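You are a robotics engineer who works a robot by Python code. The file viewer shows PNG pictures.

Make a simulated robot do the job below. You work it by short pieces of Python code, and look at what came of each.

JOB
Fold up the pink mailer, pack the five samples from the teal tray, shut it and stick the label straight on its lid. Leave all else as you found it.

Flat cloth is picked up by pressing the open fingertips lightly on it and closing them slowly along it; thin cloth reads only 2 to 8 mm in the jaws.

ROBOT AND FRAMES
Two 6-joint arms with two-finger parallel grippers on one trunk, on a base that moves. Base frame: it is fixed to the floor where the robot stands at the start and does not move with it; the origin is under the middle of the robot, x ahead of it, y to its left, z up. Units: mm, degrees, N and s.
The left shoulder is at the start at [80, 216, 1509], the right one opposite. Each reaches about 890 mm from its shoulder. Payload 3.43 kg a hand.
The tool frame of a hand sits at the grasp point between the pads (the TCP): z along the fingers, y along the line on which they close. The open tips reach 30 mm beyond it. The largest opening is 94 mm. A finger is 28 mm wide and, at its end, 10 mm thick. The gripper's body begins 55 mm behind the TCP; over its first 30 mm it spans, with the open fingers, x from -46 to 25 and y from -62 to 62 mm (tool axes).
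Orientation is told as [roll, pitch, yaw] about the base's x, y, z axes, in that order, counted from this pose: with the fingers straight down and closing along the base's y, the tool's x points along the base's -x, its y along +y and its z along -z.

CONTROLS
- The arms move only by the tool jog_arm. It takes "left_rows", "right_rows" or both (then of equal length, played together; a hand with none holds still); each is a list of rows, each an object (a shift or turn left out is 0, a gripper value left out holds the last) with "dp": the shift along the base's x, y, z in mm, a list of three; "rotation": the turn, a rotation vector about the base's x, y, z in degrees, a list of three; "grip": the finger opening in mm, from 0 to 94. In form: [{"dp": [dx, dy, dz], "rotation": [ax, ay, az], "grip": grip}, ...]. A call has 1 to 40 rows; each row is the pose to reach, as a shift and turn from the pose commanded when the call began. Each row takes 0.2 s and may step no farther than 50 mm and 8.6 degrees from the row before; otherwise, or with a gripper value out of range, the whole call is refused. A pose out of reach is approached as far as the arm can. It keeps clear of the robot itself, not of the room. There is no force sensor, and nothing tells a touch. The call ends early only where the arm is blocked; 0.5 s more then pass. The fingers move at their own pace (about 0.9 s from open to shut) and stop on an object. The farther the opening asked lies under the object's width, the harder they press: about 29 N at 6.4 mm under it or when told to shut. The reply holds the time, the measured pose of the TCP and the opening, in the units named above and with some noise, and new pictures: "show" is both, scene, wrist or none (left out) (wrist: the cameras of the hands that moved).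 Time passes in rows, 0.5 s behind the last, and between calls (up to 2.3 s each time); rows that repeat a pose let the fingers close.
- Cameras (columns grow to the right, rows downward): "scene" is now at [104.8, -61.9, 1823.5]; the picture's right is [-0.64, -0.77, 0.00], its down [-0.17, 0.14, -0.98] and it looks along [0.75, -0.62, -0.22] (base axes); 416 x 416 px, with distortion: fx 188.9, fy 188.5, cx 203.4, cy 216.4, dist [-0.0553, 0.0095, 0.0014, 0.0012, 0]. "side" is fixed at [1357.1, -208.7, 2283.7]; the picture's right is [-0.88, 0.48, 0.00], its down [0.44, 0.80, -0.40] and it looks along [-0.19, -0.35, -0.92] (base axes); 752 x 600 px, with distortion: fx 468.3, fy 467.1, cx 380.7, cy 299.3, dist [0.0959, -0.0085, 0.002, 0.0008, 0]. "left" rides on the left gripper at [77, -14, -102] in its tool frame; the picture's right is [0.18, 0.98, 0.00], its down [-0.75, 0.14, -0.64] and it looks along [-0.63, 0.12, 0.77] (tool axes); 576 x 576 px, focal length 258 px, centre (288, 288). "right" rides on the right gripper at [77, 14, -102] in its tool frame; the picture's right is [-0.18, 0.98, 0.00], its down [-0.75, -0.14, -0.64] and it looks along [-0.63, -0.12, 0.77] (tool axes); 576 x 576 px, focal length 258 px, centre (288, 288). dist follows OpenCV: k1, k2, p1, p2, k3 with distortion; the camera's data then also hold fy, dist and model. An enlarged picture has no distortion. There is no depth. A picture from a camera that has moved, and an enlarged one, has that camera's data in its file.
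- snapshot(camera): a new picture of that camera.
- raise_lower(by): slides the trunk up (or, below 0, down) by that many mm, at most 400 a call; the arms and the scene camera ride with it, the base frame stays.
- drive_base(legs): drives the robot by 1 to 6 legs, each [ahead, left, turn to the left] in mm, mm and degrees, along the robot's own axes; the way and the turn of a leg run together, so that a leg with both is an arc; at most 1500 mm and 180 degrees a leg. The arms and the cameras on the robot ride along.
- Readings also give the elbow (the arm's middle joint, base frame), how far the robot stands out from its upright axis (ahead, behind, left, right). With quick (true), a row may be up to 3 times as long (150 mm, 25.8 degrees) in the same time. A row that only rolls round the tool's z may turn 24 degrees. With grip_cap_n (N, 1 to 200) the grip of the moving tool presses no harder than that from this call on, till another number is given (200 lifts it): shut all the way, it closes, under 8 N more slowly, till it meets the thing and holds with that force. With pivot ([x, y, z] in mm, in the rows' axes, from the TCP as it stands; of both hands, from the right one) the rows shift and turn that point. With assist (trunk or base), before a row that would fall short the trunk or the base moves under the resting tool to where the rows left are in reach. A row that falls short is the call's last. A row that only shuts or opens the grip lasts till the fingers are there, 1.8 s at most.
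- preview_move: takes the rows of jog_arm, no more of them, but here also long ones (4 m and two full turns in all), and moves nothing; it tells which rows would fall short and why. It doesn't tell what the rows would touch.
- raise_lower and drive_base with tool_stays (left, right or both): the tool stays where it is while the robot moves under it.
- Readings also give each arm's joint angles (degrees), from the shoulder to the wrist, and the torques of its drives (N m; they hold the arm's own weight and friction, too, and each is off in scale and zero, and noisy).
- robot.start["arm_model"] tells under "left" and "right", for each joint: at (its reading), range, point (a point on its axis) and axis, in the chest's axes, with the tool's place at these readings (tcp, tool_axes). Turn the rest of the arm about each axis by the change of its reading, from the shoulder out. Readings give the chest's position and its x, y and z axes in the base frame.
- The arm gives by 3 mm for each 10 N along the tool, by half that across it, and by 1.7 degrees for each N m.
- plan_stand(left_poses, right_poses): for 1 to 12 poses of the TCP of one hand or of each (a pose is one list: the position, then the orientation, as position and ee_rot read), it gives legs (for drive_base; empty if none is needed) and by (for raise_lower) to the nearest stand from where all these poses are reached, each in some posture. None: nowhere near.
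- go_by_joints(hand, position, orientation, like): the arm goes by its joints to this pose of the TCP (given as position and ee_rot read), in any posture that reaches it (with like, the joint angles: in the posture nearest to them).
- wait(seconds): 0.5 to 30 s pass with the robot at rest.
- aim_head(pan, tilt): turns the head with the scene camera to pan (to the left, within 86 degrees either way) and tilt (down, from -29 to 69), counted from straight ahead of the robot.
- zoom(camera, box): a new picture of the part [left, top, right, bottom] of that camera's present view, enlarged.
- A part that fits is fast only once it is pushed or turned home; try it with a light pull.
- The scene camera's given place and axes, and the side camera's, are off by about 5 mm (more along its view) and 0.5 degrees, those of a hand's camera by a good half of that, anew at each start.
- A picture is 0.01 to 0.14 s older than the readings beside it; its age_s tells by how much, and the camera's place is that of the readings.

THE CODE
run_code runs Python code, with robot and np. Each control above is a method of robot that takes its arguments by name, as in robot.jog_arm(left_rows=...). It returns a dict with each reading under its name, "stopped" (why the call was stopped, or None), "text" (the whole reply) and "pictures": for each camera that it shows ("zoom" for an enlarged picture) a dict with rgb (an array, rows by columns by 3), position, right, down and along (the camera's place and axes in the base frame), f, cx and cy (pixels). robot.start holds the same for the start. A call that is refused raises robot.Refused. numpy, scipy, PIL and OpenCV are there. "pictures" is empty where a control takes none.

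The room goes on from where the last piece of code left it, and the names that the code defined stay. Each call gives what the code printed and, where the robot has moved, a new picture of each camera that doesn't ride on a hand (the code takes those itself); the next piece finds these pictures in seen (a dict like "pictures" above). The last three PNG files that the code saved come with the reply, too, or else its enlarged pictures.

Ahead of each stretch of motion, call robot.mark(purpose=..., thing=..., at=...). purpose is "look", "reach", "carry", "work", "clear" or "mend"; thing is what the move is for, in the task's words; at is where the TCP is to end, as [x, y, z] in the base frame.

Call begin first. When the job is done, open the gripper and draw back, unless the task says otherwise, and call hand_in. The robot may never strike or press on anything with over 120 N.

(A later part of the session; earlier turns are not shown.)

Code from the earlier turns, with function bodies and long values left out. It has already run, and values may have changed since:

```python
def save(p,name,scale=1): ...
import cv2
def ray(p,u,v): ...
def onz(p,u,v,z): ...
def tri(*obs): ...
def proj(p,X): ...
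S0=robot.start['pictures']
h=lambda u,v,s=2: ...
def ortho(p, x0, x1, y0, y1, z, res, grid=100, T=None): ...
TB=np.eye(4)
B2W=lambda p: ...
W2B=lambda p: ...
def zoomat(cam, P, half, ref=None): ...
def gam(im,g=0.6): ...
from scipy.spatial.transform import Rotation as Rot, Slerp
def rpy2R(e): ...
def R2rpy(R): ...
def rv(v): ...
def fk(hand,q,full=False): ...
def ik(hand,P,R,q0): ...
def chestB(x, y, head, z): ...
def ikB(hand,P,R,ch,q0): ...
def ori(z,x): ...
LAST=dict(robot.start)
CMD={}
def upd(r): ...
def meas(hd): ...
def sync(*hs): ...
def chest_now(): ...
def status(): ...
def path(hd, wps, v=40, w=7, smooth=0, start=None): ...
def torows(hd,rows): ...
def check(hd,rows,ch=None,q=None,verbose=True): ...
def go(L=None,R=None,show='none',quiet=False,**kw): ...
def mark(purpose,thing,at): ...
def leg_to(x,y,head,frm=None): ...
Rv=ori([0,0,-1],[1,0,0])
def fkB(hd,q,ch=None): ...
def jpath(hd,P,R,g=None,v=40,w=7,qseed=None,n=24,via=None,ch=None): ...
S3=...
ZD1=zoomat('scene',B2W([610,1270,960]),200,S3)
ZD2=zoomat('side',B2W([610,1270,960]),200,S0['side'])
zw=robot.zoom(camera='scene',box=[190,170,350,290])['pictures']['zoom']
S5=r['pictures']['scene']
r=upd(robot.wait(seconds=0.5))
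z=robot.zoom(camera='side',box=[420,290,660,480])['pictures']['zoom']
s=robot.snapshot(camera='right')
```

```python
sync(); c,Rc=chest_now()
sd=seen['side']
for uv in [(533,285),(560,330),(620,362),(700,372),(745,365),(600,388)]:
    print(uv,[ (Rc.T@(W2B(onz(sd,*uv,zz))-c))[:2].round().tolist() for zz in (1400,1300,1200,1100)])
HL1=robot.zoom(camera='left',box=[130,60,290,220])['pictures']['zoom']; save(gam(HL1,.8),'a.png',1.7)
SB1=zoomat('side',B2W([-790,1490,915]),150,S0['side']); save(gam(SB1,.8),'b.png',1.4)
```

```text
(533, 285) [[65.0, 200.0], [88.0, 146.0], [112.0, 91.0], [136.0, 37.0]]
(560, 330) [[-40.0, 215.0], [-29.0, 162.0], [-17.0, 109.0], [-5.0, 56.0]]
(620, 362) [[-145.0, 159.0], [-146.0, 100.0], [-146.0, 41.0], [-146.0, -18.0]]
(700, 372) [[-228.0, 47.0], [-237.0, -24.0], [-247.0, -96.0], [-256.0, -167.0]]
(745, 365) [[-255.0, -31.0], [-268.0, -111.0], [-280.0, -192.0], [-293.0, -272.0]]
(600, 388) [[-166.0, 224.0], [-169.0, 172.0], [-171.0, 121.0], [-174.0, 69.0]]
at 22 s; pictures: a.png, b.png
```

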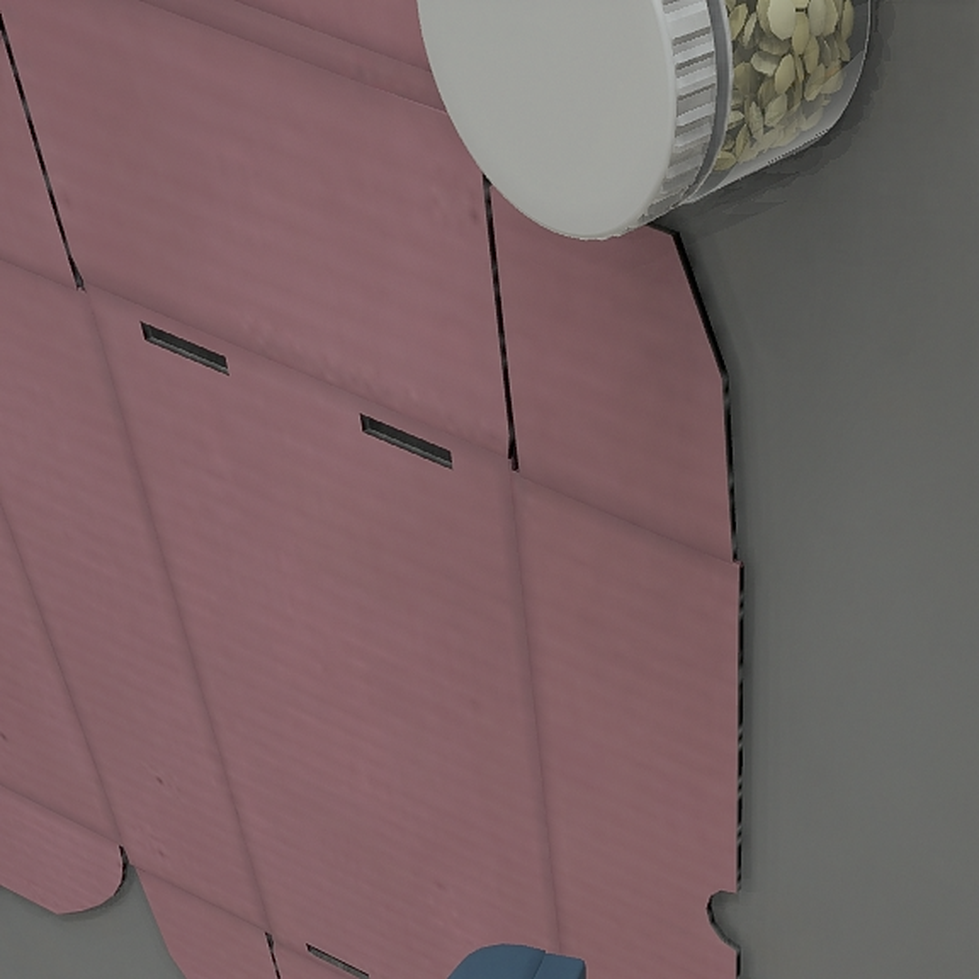

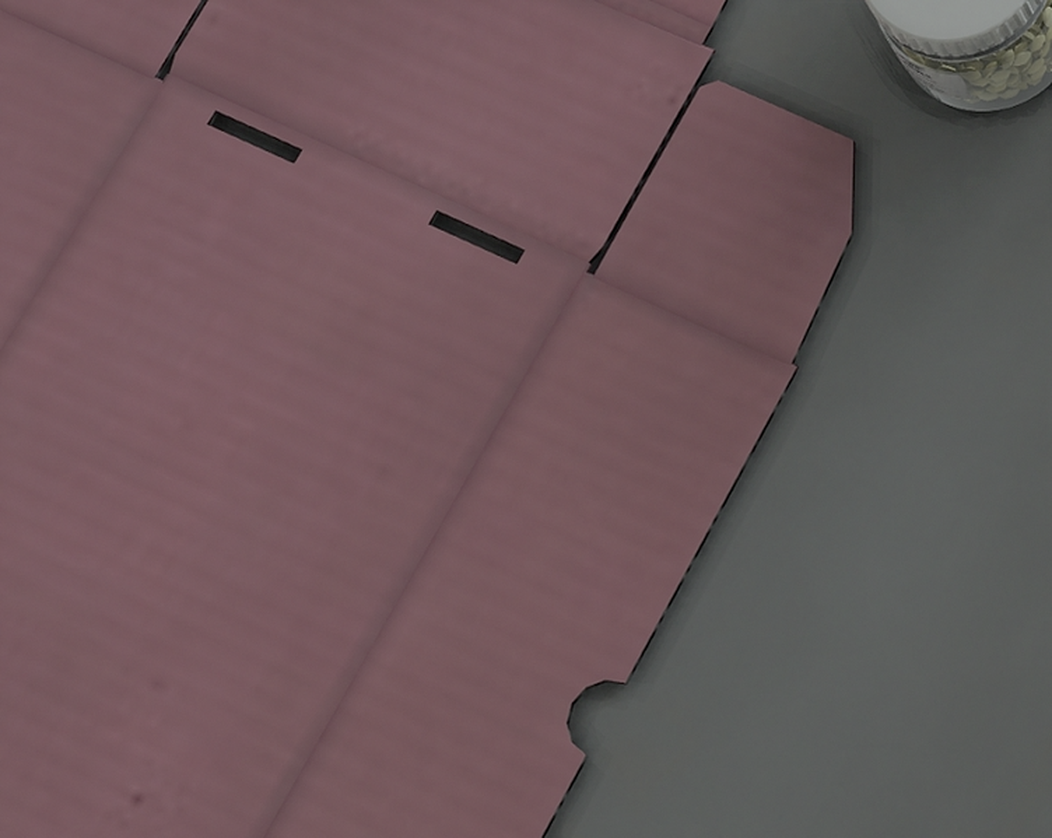

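```python
for n,a,b in [('corner',(738,563),(796,366)),('slit',(515,470),(591,272)),('notch',(735,891),(625,683)),('slitb',(80,290),(159,78))]:
    X,e=tri((HL1,*h(*a,1.7)),(SB1,*h(*b,1.4))); print(n,W2B(X),e, W2B(onz(HL1,*h(*a,1.7),915)))
c,Rc=chest_now()
Rg=rv([2.5,0,0])@Rv
DZ=250
for P in ([-795,1460,944],[-795,1468,944],[-795,1460,990]):
    print(ikB('left',P,Rg,(c-[0,0,DZ],Rc),[67,70,0,40,0,-100,57]))
Ph=np.array([-795,1455,990.+DZ])
rowsL=jpath('left',Ph,Rg,70,v=40,w=7,qseed=[67,70,0,40,0,-100,57]); check('left',rowsL); print(np.array([r[0] for r in rowsL]))
pv=robot.preview_move(left_rows=torows('left',rowsL))['text']; print(pv)
```

```text
corner [-743.6 1432.7  902.7] [0.1, 0.1] [-736.2 1424.7  915. ]
slit [-742.7 1501.1  903. ] [0.1, 0.1] [-735.4 1491.   915. ]
notch [-843.1 1433.   903.6] [0.2, 0.2] [-832.7 1425.9  915. ]
slitb [-741.7 1648.4  902.7] [0.4, 0.4] [-734.1 1633.1  915. ]
(array([ 69.5,  63.5,   0. ,  36.7,   1.4, -98. ,  57.7]), 1.168210210121292e-09)
(array([ 69.1,  66.4,   0. ,  30.5,   1.3, -94.9,  58. ]), 2.7172501572522825e-10)
(array([  69.5,   65.4,    0. ,   41. ,    1.4, -104.3,   57.8]), 1.2414302448219466e-10)
left n 8 ikerr 0.0 jump 15 min [  67.    7.    0.   44.    0. -106.   58.] max [  70.   64.    0.  126.    1. -106.   60.] end [  70.   64.    0.   44.    1. -106.   58.]
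[[-656.5 1269.3 1159.7]
 [-677.1 1301.  1153.8]
 [-698.4 1332.7 1152. ]
 [-720.1 1364.1 1155.1]
 [-741.9 1394.1 1164.3]
 [-762.9 1421.1 1181.2]
 [-781.5 1442.6 1206.6]
 [-795.  1455.  1240. ]]
every row is in reach
at 22 s; pictures: scene, side
```

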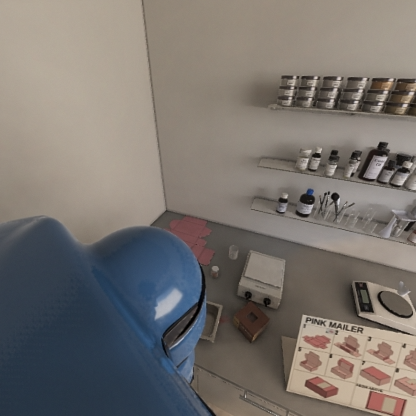

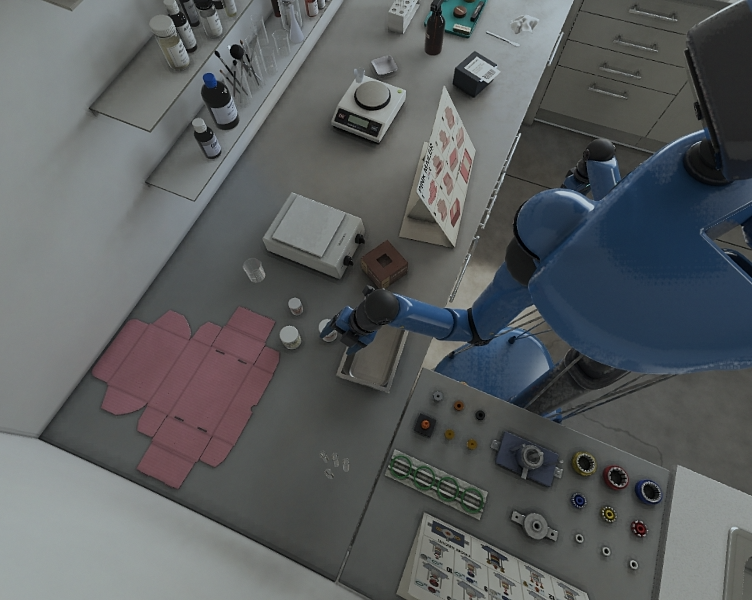

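```python
mark('reach','front wall of the pink mailer',[-795,1460,935])
rowsL=jpath('left',Ph,Rg,70,v=30,w=5,qseed=[67,70,0,40,0,-100,57])
go(L=rowsL)
HL2=robot.zoom(camera='left',box=[170,100,370,300])['pictures']['zoom']
r=upd(robot.raise_lower(by=-DZ)); print(r['stopped']); 
CMD['left']=(CMD['left'][0]-[0,0,DZ],CMD['left'][1]); CMD['right']=(CMD['right'][0]-[0,0,DZ],CMD['right'][1]); status()
HL3=robot.snapshot(camera='left')['pictures']['left']; save(HL3,'a.png',1.7); save(gam(HL2,.8),'b.png',1.7)
```

```text
t 24.8 chest [-315.6  701.3 1507.8] head -36.96
left P [-792.7 1455.2 1238.2] err [ 2.3  0.2 -1.8] rerr [-0.2 -0.2 -0. ] z [0.0, 0.04, -1.0] x [1.0, 0.0, 0.0] gap 70.0 q [70.0, 64.0, 0.0, 44.0, 1.0, -106.0, 58.0] tq [0.63, 16.89, 0.1, 6.77, 0.09, 0.04, 0.13]
right P [ 134.4  799.3 1012.2] err [ 0.  -0.1  0. ] rerr [ 0.1 -0.1  0. ] z [0.0, 0.0, -1.0] x [-0.6, -0.8, -0.0] gap 94.1 q [18.0, -11.0, 0.0, 120.0, 0.0, -110.0, -18.0] tq [0.2, 5.97, 0.79, 9.58, 0.0, 0.0, 0.08]
None
t 28.1 chest [-316.2  703.  1258.8] head -36.96
left P [-794.1 1455.6  989.7] err [ 0.9  0.6 -0.3] rerr [-0.1  0.  -0.1] z [0.0, 0.04, -1.0] x [1.0, -0.0, 0.0] gap 70.0 q [70.0, 64.0, 0.0, 44.0, 1.0, -106.0, 58.0] tq [1.04, 17.06, 0.06, 6.12, -0.02, 0.13, 0.1]
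right P [134.  798.1 762.2] err [-0.3 -1.4  0. ] rerr [ 0.1 -0.1  0. ] z [0.0, 0.0, -1.0] x [-0.6, -0.8, -0.0] gap 94.1 q [18.0, -11.0, 0.0, 120.0, 0.0, -110.0, -18.0] tq [0.2, 5.79, 0.59, 9.47, 0.04, 0.15, 0.04]
at 28 s; pictures: scene, side, a.png, b.png
```

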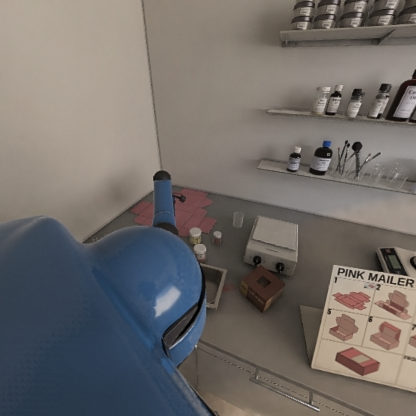

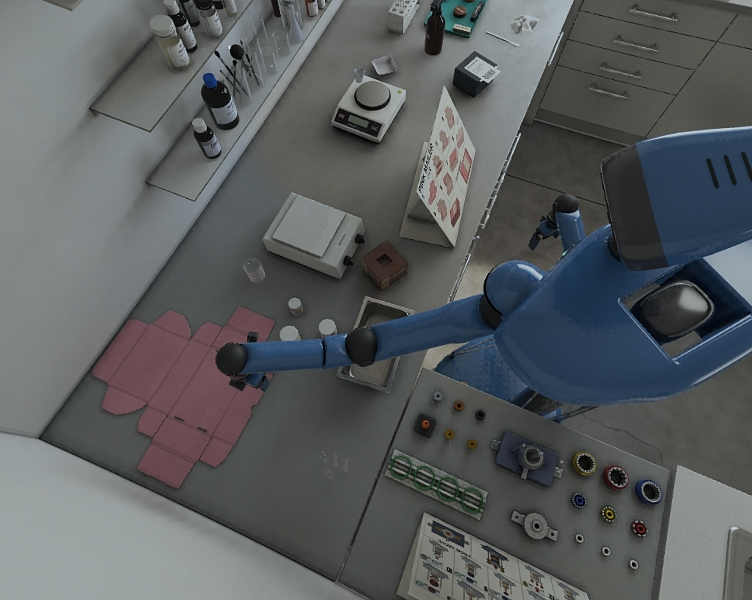

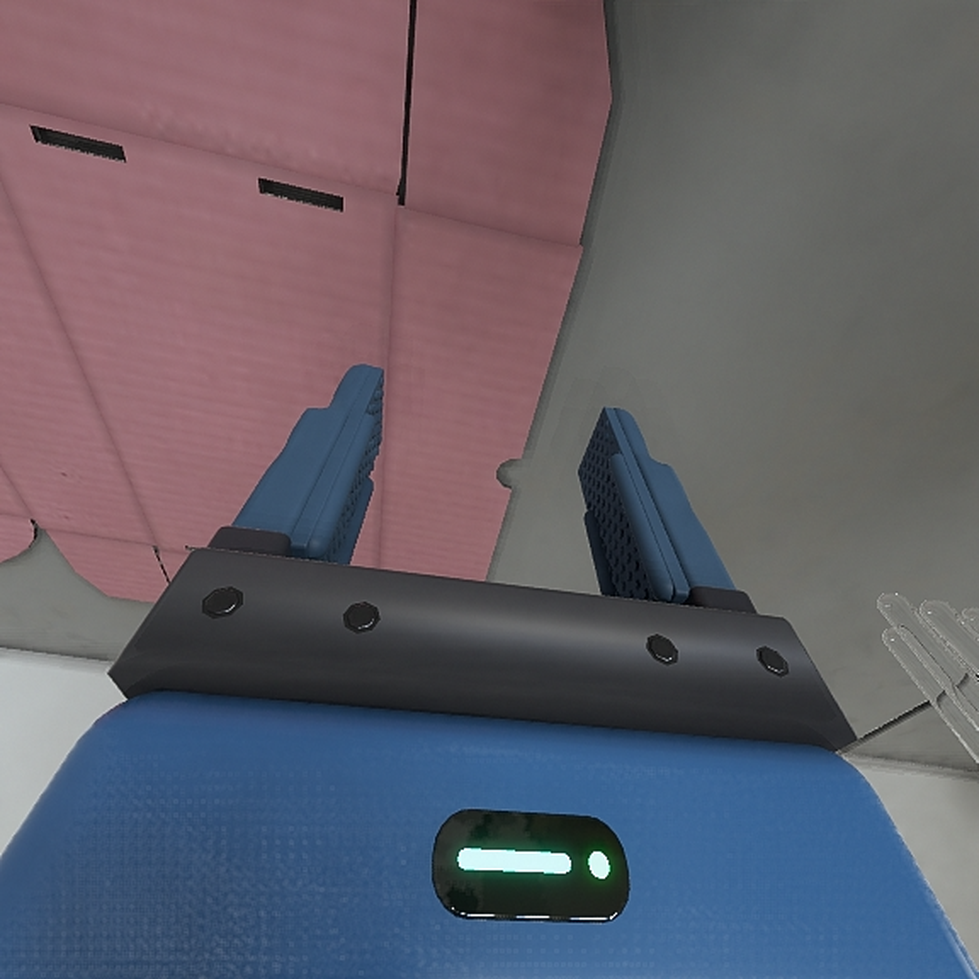

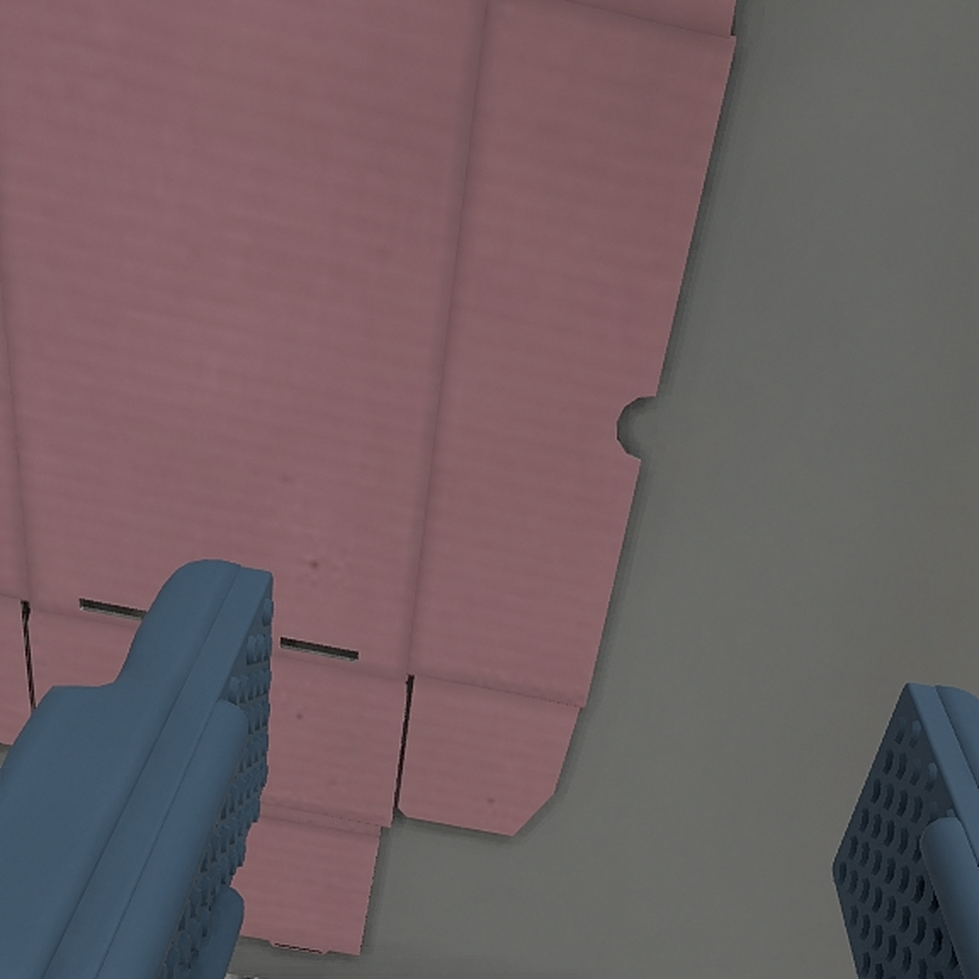

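```python
HL4=robot.zoom(camera='left',box=[200,100,400,300])['pictures']['zoom']; save(gam(HL4,.8),'a.png',1.7)
a=lambda p,u,v:(p,*h(u,v,1.7))
for n,o in [('corner',[a(HL1,738,563),a(HL2,735,37),a(HL3,582,246)]),('notchR',[a(HL1,735,891),a(HL2,656,396),a(HL3,521,459)]),('notchL',[a(HL2,640,459),a(HL3,513,488)]),('slit',[a(HL1,515,470),a(HL3,401,205)])]:
    X,e=tri(*o); print(n,W2B(X),e)
P,R=meas('left')
for sx in (14,-14):
    for sy in (35,-35):
        print(sx,sy,(proj(HL4,B2W(P+R@[sx,sy,30]))+.5)*1.7-.5)
```

```text
corner [-743.6 1432.9  902.8] [0.2, 1.6, 1.6]
notchR [-843.2 1433.4  904.7] [1.0, 1.3, 2.1]
notchL [-861.7 1434.5  909.6] [0.2, 0.2]
slit [-744.6 1503.   900.5] [0.5, 0.5]
14 35 [[754.2 668.6]]
14 -35 [[149.3 565.3]]
-14 35 [[680.7 856.8]]
-14 -35 [[140. 775.]]
at 28 s; pictures: a.png
```

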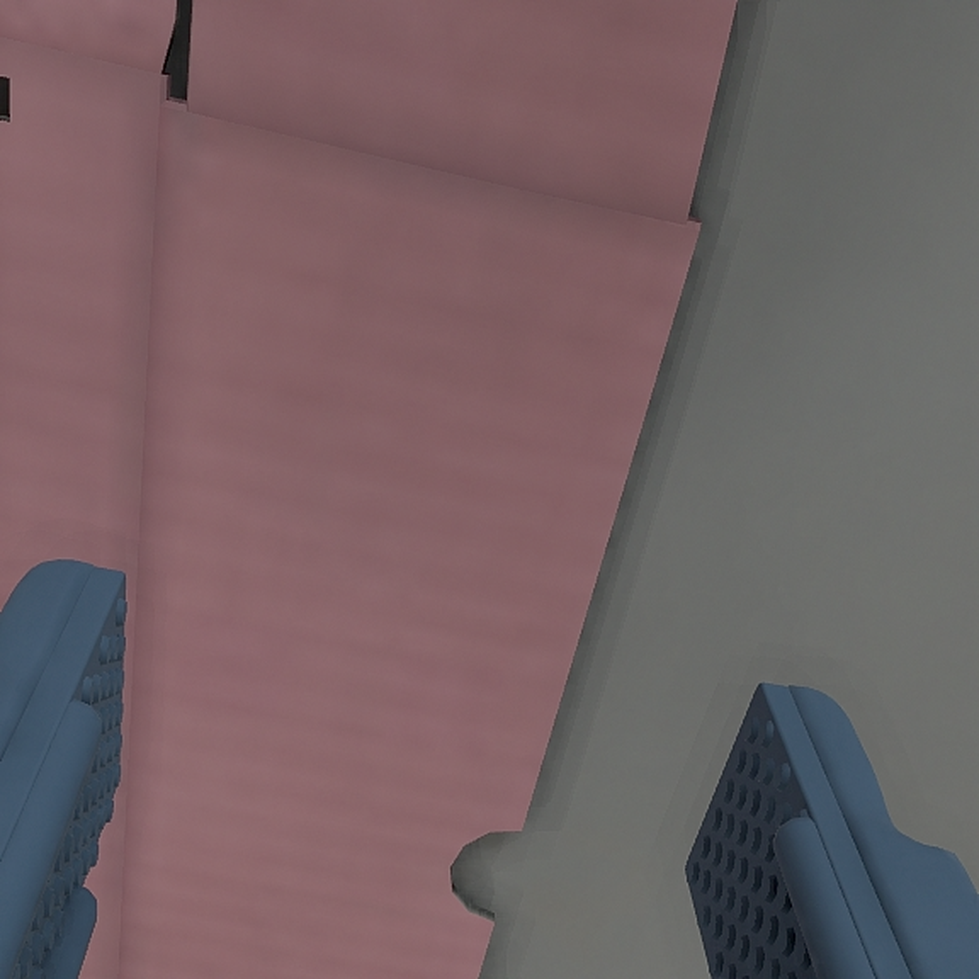

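```python
def hz(hd,box,name=None,s=1.5,g=.8):
    p=robot.zoom(camera=hd,box=box)['pictures']['zoom']
    if name: save(gam(p,g),name,s)
    return p
def st1(hd):
    P,R=meas(hd); e=Rot.from_matrix(R@CMD[hd][1].T).as_rotvec(degrees=True)
    print(hd[0],'cmd',CMD[hd][0],'P',P,'err',P-CMD[hd][0],'rerr',e,'gap',LAST[hd+'_finger_gap'],'tq',np.round(LAST[hd+'_joint torques'],2).tolist())
go(L=path('left',[([-795,1462,950],Rg,70,20),([-795,1462,938],Rg,70,8)]),quiet=True); st1('left')
for zz in (935,933,931.5):
    go(L=path('left',[([-795,1462,zz],Rg,70,3)]),quiet=True); st1('left')
    if meas('left')[0][2]-zz>0.8: break
HL5=hz('left',[270,150,410,290],'a.png',1.7)
```

```text
l cmd [-795. 1462.  938.] P [-792.1 1462.2  937.7] err [ 2.9  0.2 -0.3] rerr [-0.1 -0.1 -0.1] gap 70.0 tq [0.21, 16.95, -0.16, 7.02, 0.04, -0.01, 0.11]
l cmd [-795. 1462.  935.] P [-792.9 1462.3  934.2] err [ 2.1  0.3 -0.8] rerr [-0.1  0.  -0.1] gap 70.0 tq [0.47, 17.76, 0.02, 7.15, -0.02, 0.04, 0.08]
l cmd [-795. 1462.  933.] P [-792.2 1462.6  932.1] err [ 2.8  0.6 -0.9] rerr [-0.1 -0.1 -0.1] gap 70.0 tq [0.43, 17.59, -0.28, 6.89, -0.04, 0.01, 0.15]
l cmd [-795.  1462.   931.5] P [-792.1 1462.7  931.8] err [2.9 0.7 0.3] rerr [-0.1  0.  -0.1] gap 70.0 tq [0.26, 17.36, -0.81, 6.56, -0.05, 0.12, 0.11]
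at 31 s; pictures: scene, side, a.png
```

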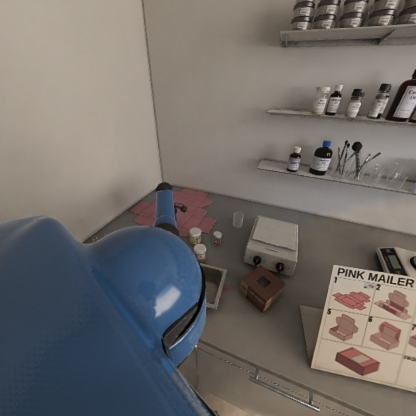

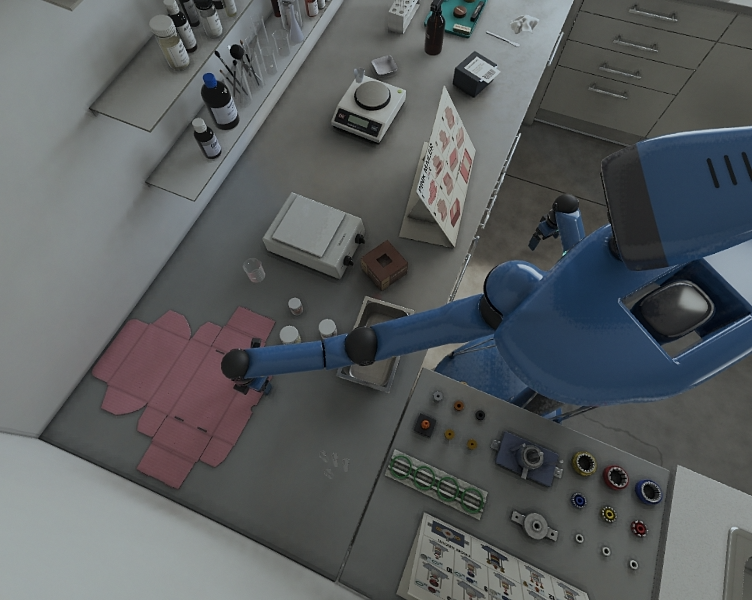

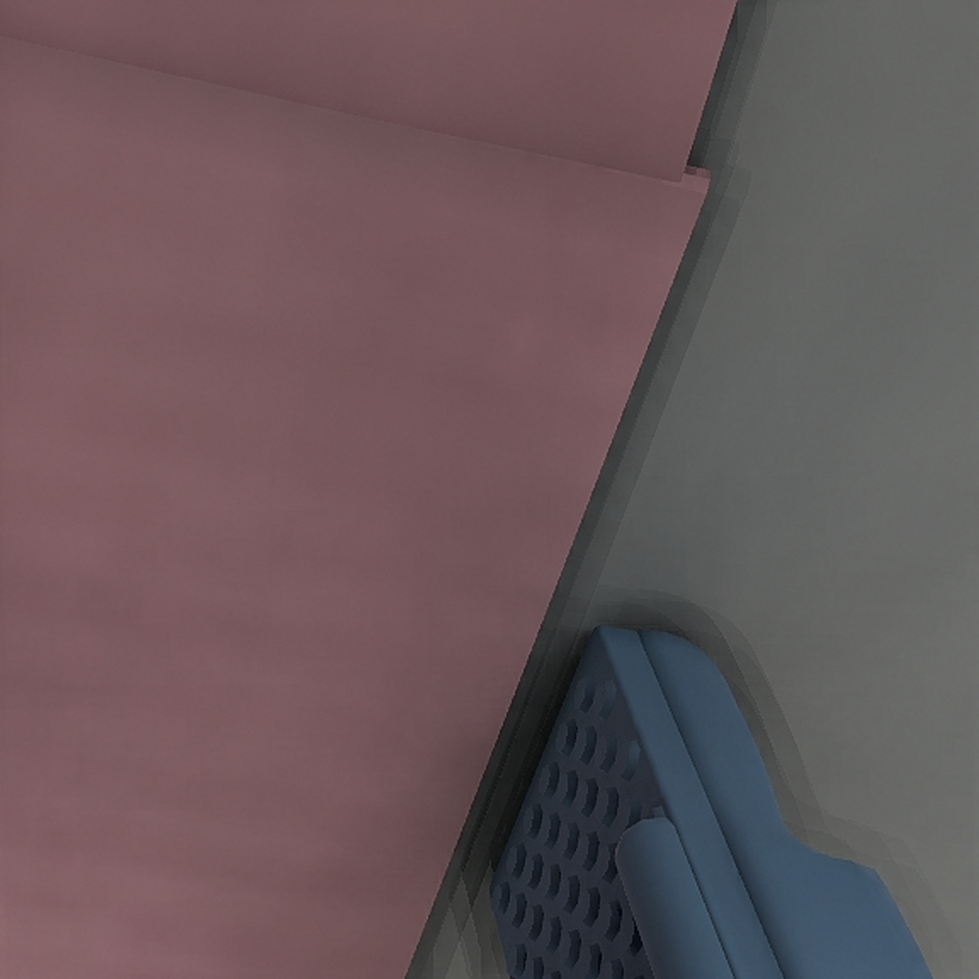

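```python
go(L=path('left',[([-795,1462,930],Rg,70,3)]),quiet=True); st1('left')
HL6=hz('left',[270,150,410,290],'a.png',1.7)
def shift(a,b,roi):
    A=cv2.cvtColor(a['rgb'],cv2.COLOR_RGB2GRAY).astype(np.float32)[roi];B=cv2.cvtColor(b['rgb'],cv2.COLOR_RGB2GRAY).astype(np.float32)[roi]
    w=np.eye(2,3,dtype=np.float32); _,w=cv2.findTransformECC(A,B,w,cv2.MOTION_TRANSLATION); return np.round(w[:,2],2).tolist()
print(shift(HL5,HL6,np.s_[60:150,360:450]))
X,e=tri(a(HL4,700,223),a(HL5,709,178)); print(W2B(X),e)
```

```text
l cmd [-795. 1462.  930.] P [-792.1 1462.7  931.8] err [2.9 0.7 1.8] rerr [-0.2  0.  -0.2] gap 70.0 tq [0.19, 15.66, -0.5, 5.69, -0.02, 0.19, 0.07]
[-0.14000000059604645, 0.14000000059604645]
[-745.2 1432.9  904.8] [0.1, 0.1]
at 31 s; pictures: scene, side, a.png
```

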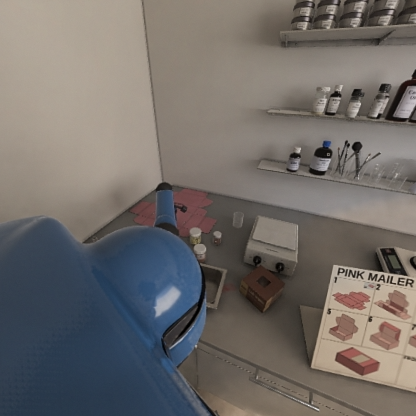

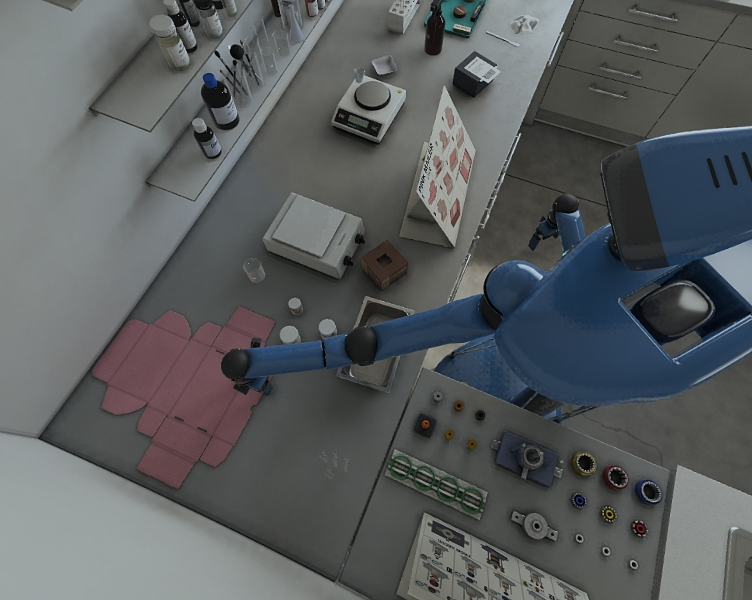

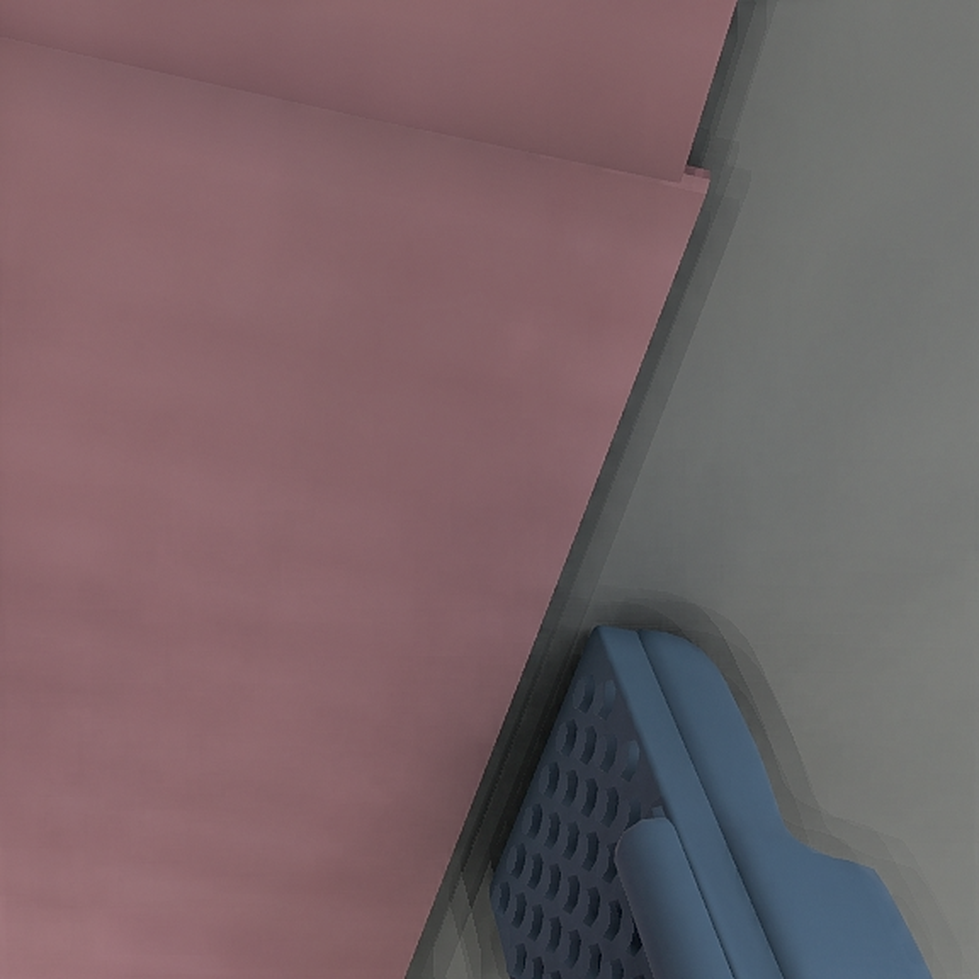

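```python
ZB=900.
mark('work','front wall of the pink mailer',[-795,1468,931])
rows=[(np.array([-795,1465,930.6]),Rg,70),(np.array([-795,1468,930.6]),Rg,60),(np.array([-795,1468,930.5]),Rg,48),(np.array([-795,1468,930.5]),Rg,48),(np.array([-795,1468,930.5]),Rg,48)]
go(L=rows,quiet=True,grip_cap_n=4); st1('left')
HL7=hz('left',[200,130,420,350],'a.png',1.7)
z=zoomat('side',B2W([-850,1700,902]),330,S0['side']); save(gam(ortho(z,-1160,-560,1400,1950,902,0.6,0,TB)),'b.png')
```

```text
l cmd [-795.  1468.   930.5] P [-791.7 1467.5  932.1] err [ 3.3 -0.5  1.6] rerr [-0.1  0.2  0. ] gap 59.5 tq [-0.5, 15.75, 0.04, 6.05, 0.27, 0.27, 0.07]
at 39 s; pictures: scene, side, a.png, b.png
```

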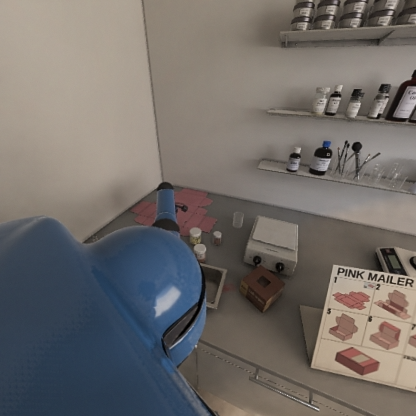

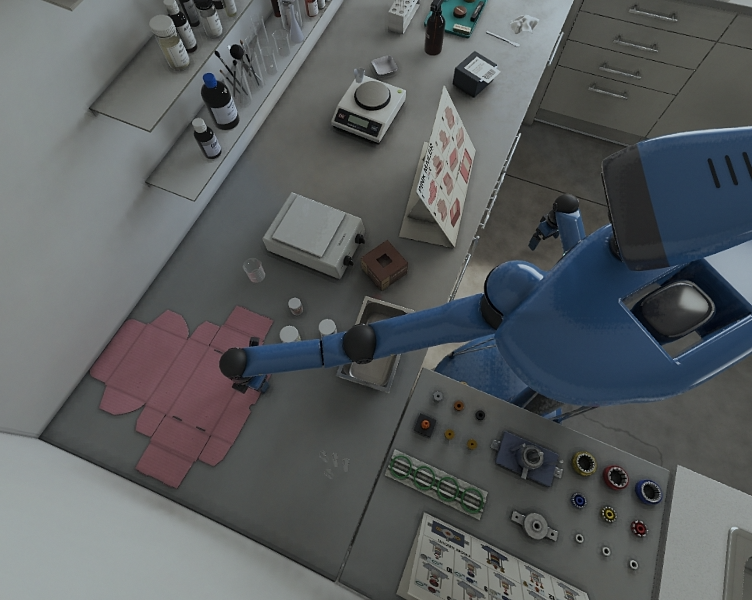

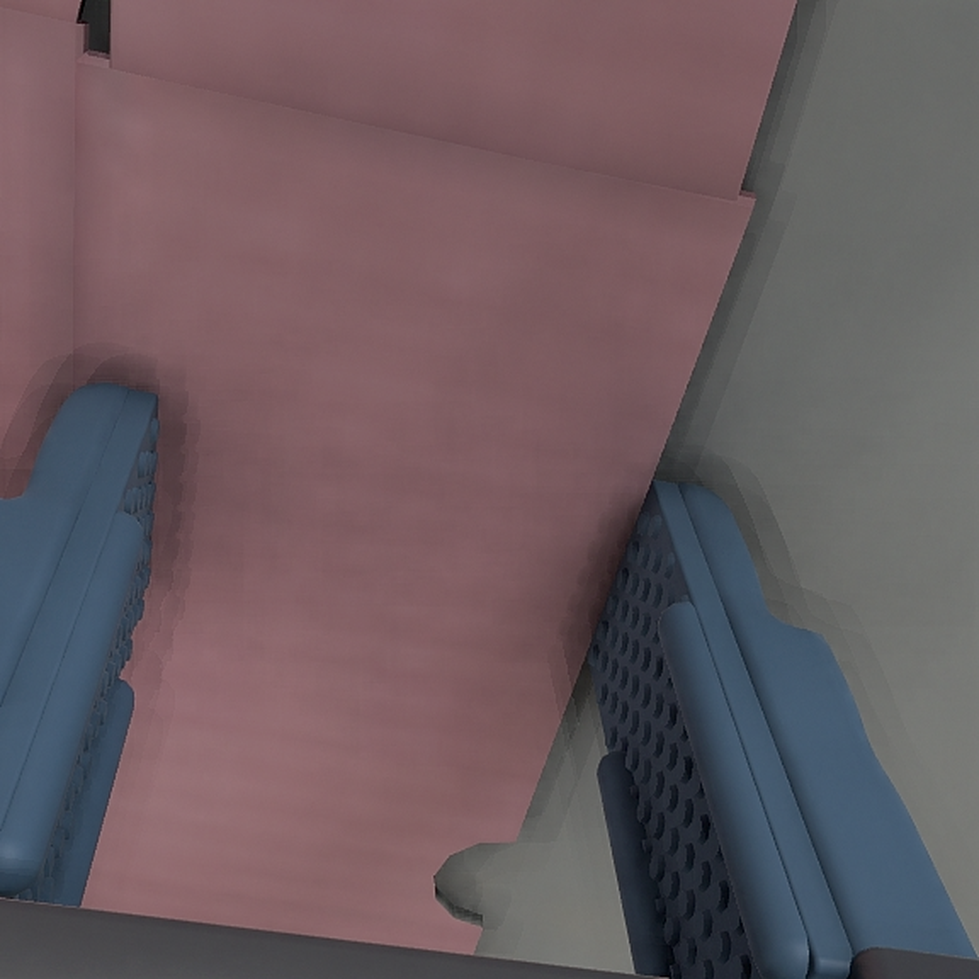

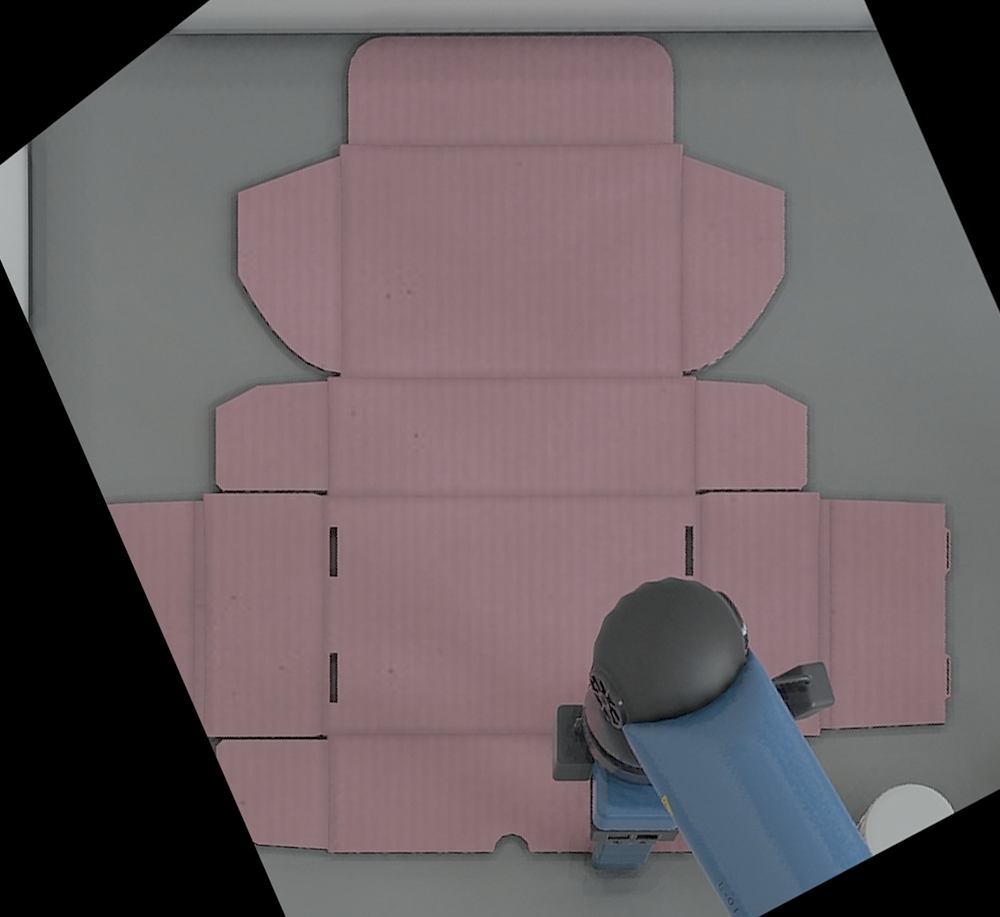

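```python
Yc,Zc,Lw=1509.5,900.3,70.5
def arcrow(th,phi,gap,gcmd):
    R=rv([phi,0,0])@Rv
    Bt=np.array([-795,Yc-Lw*np.cos(np.radians(th)),Zc+Lw*np.sin(np.radians(th))])
    return (Bt-R@[0,gap/2,30],R,gcmd)
rows=[arcrow(t,p,59.5,48) for t,p in [(2,2.5),(7,3),(14,5),(22,8),(30,11),(38,14),(46,17),(54,20)]]
print(rows[0][0],rows[-1][0]); check('left',rows)
mark('work','front wall of the pink mailer',rows[-1][0])
go(L=rows,quiet=True); st1('left')
HL8=hz('left',[100,20,476,396],'a.png',1.7)
z=zoomat('side',B2W([-850,1680,902]),380,S0['side']); save(gam(z),'b.png',1.4)
```

```text
[-795.  1467.5  934. ] [-795.  1485.8  995.7]
left n 8 ikerr 0.0 jump 6 min [ 69.  57.   0.  29.   1. -99.  58.] max [ 71.  66.   0.  57.  11. -93.  59.] end [ 71.  57.   0.  57.  11. -97.  59.]
l cmd [-795.  1485.8  995.7] P [-793.  1486.2  996.1] err [2.  0.5 0.4] rerr [-0.1 -0.1 -0.1] gap 47.1 tq [0.4, 17.12, -0.21, 7.22, 0.16, 0.35, 0.05]
at 41 s; pictures: scene, side, a.png, b.png
```

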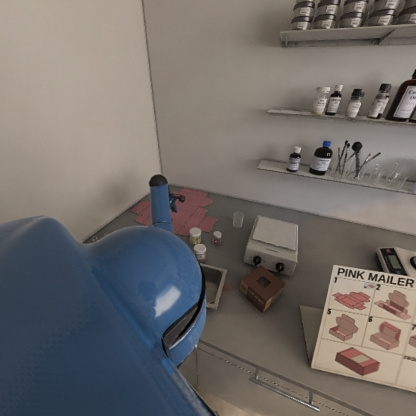

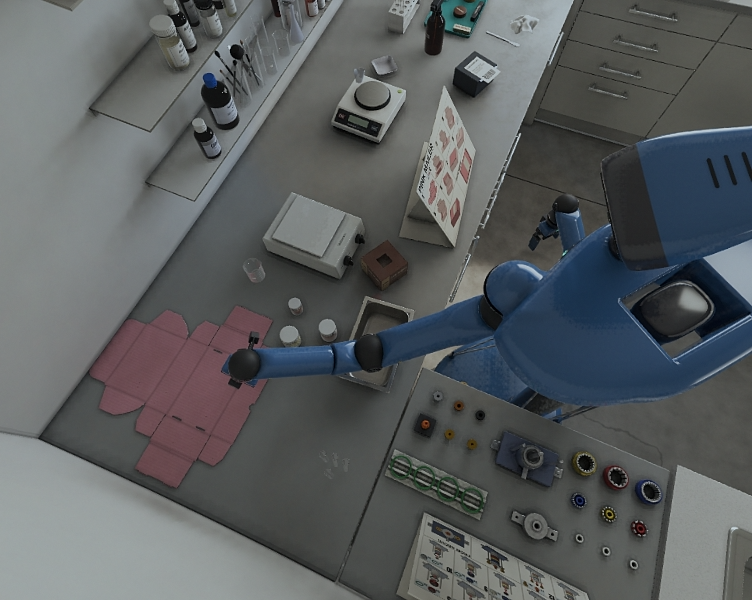

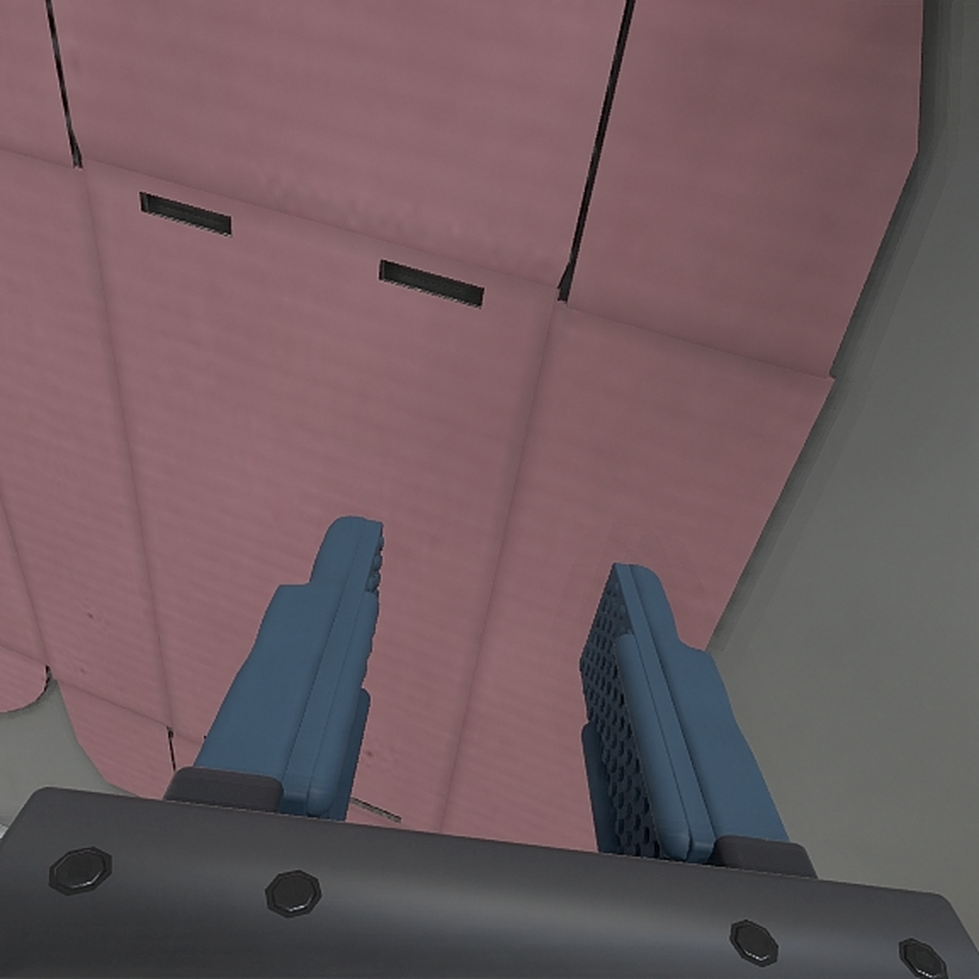

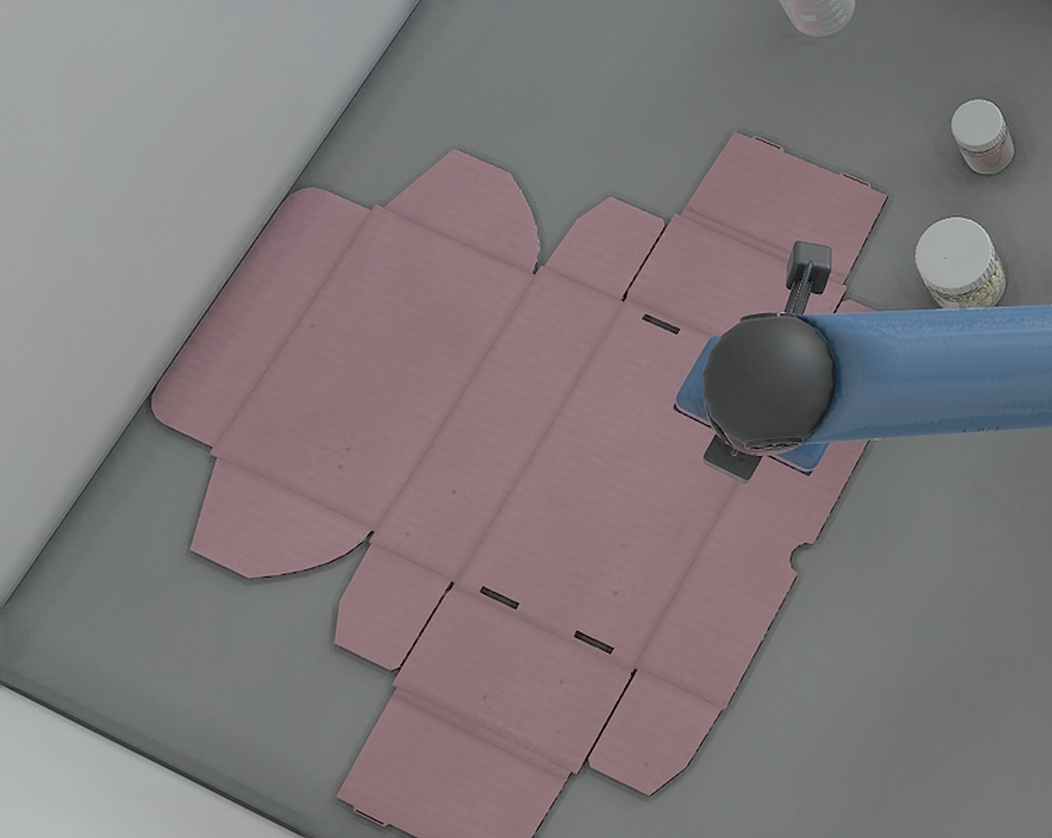

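```python
print('HL7 corner',W2B(onz(HL7,*h(755,196,1.7),902)),'notch',W2B(onz(HL7,*h(517,843,1.7),902)),'slit',W2B(onz(HL7,*h(110,64,1.7),902)))
print('HL8 corner',W2B(onz(HL8,*h(832,378,1.7),902)),'slit',W2B(onz(HL8,*h(568,301,1.7),902)))
print('HL4 corner',W2B(onz(HL4,*h(700,223,1.7),902)),'notch',W2B(onz(HL4,*h(523,831,1.7),902)),'slit',W2B(onz(HL4,*h(188,108,1.7),902)))
z=zoomat('side',B2W([-850,1900,902]),120,S0['side']); save(gam(z),'a.png',1.4)
z=zoomat('scene',B2W([-850,1700,902]),300); save(gam(z),'b.png',2.2)
hz('left',[370,100,470,200],'c.png',1.5)
```

```text
HL7 corner [-743.5 1439.2  902. ] notch [-845.7 1438.7  902. ] slit [-744.1 1507.8  902. ]
HL8 corner [-744.1 1440.6  902. ] slit [-743.3 1508.5  902. ]
HL4 corner [-745.7 1432.5  902. ] notch [-847.2 1433.1  902. ] slit [-745.4 1500.8  902. ]
at 41 s; pictures: a.png, b.png, c.png
```

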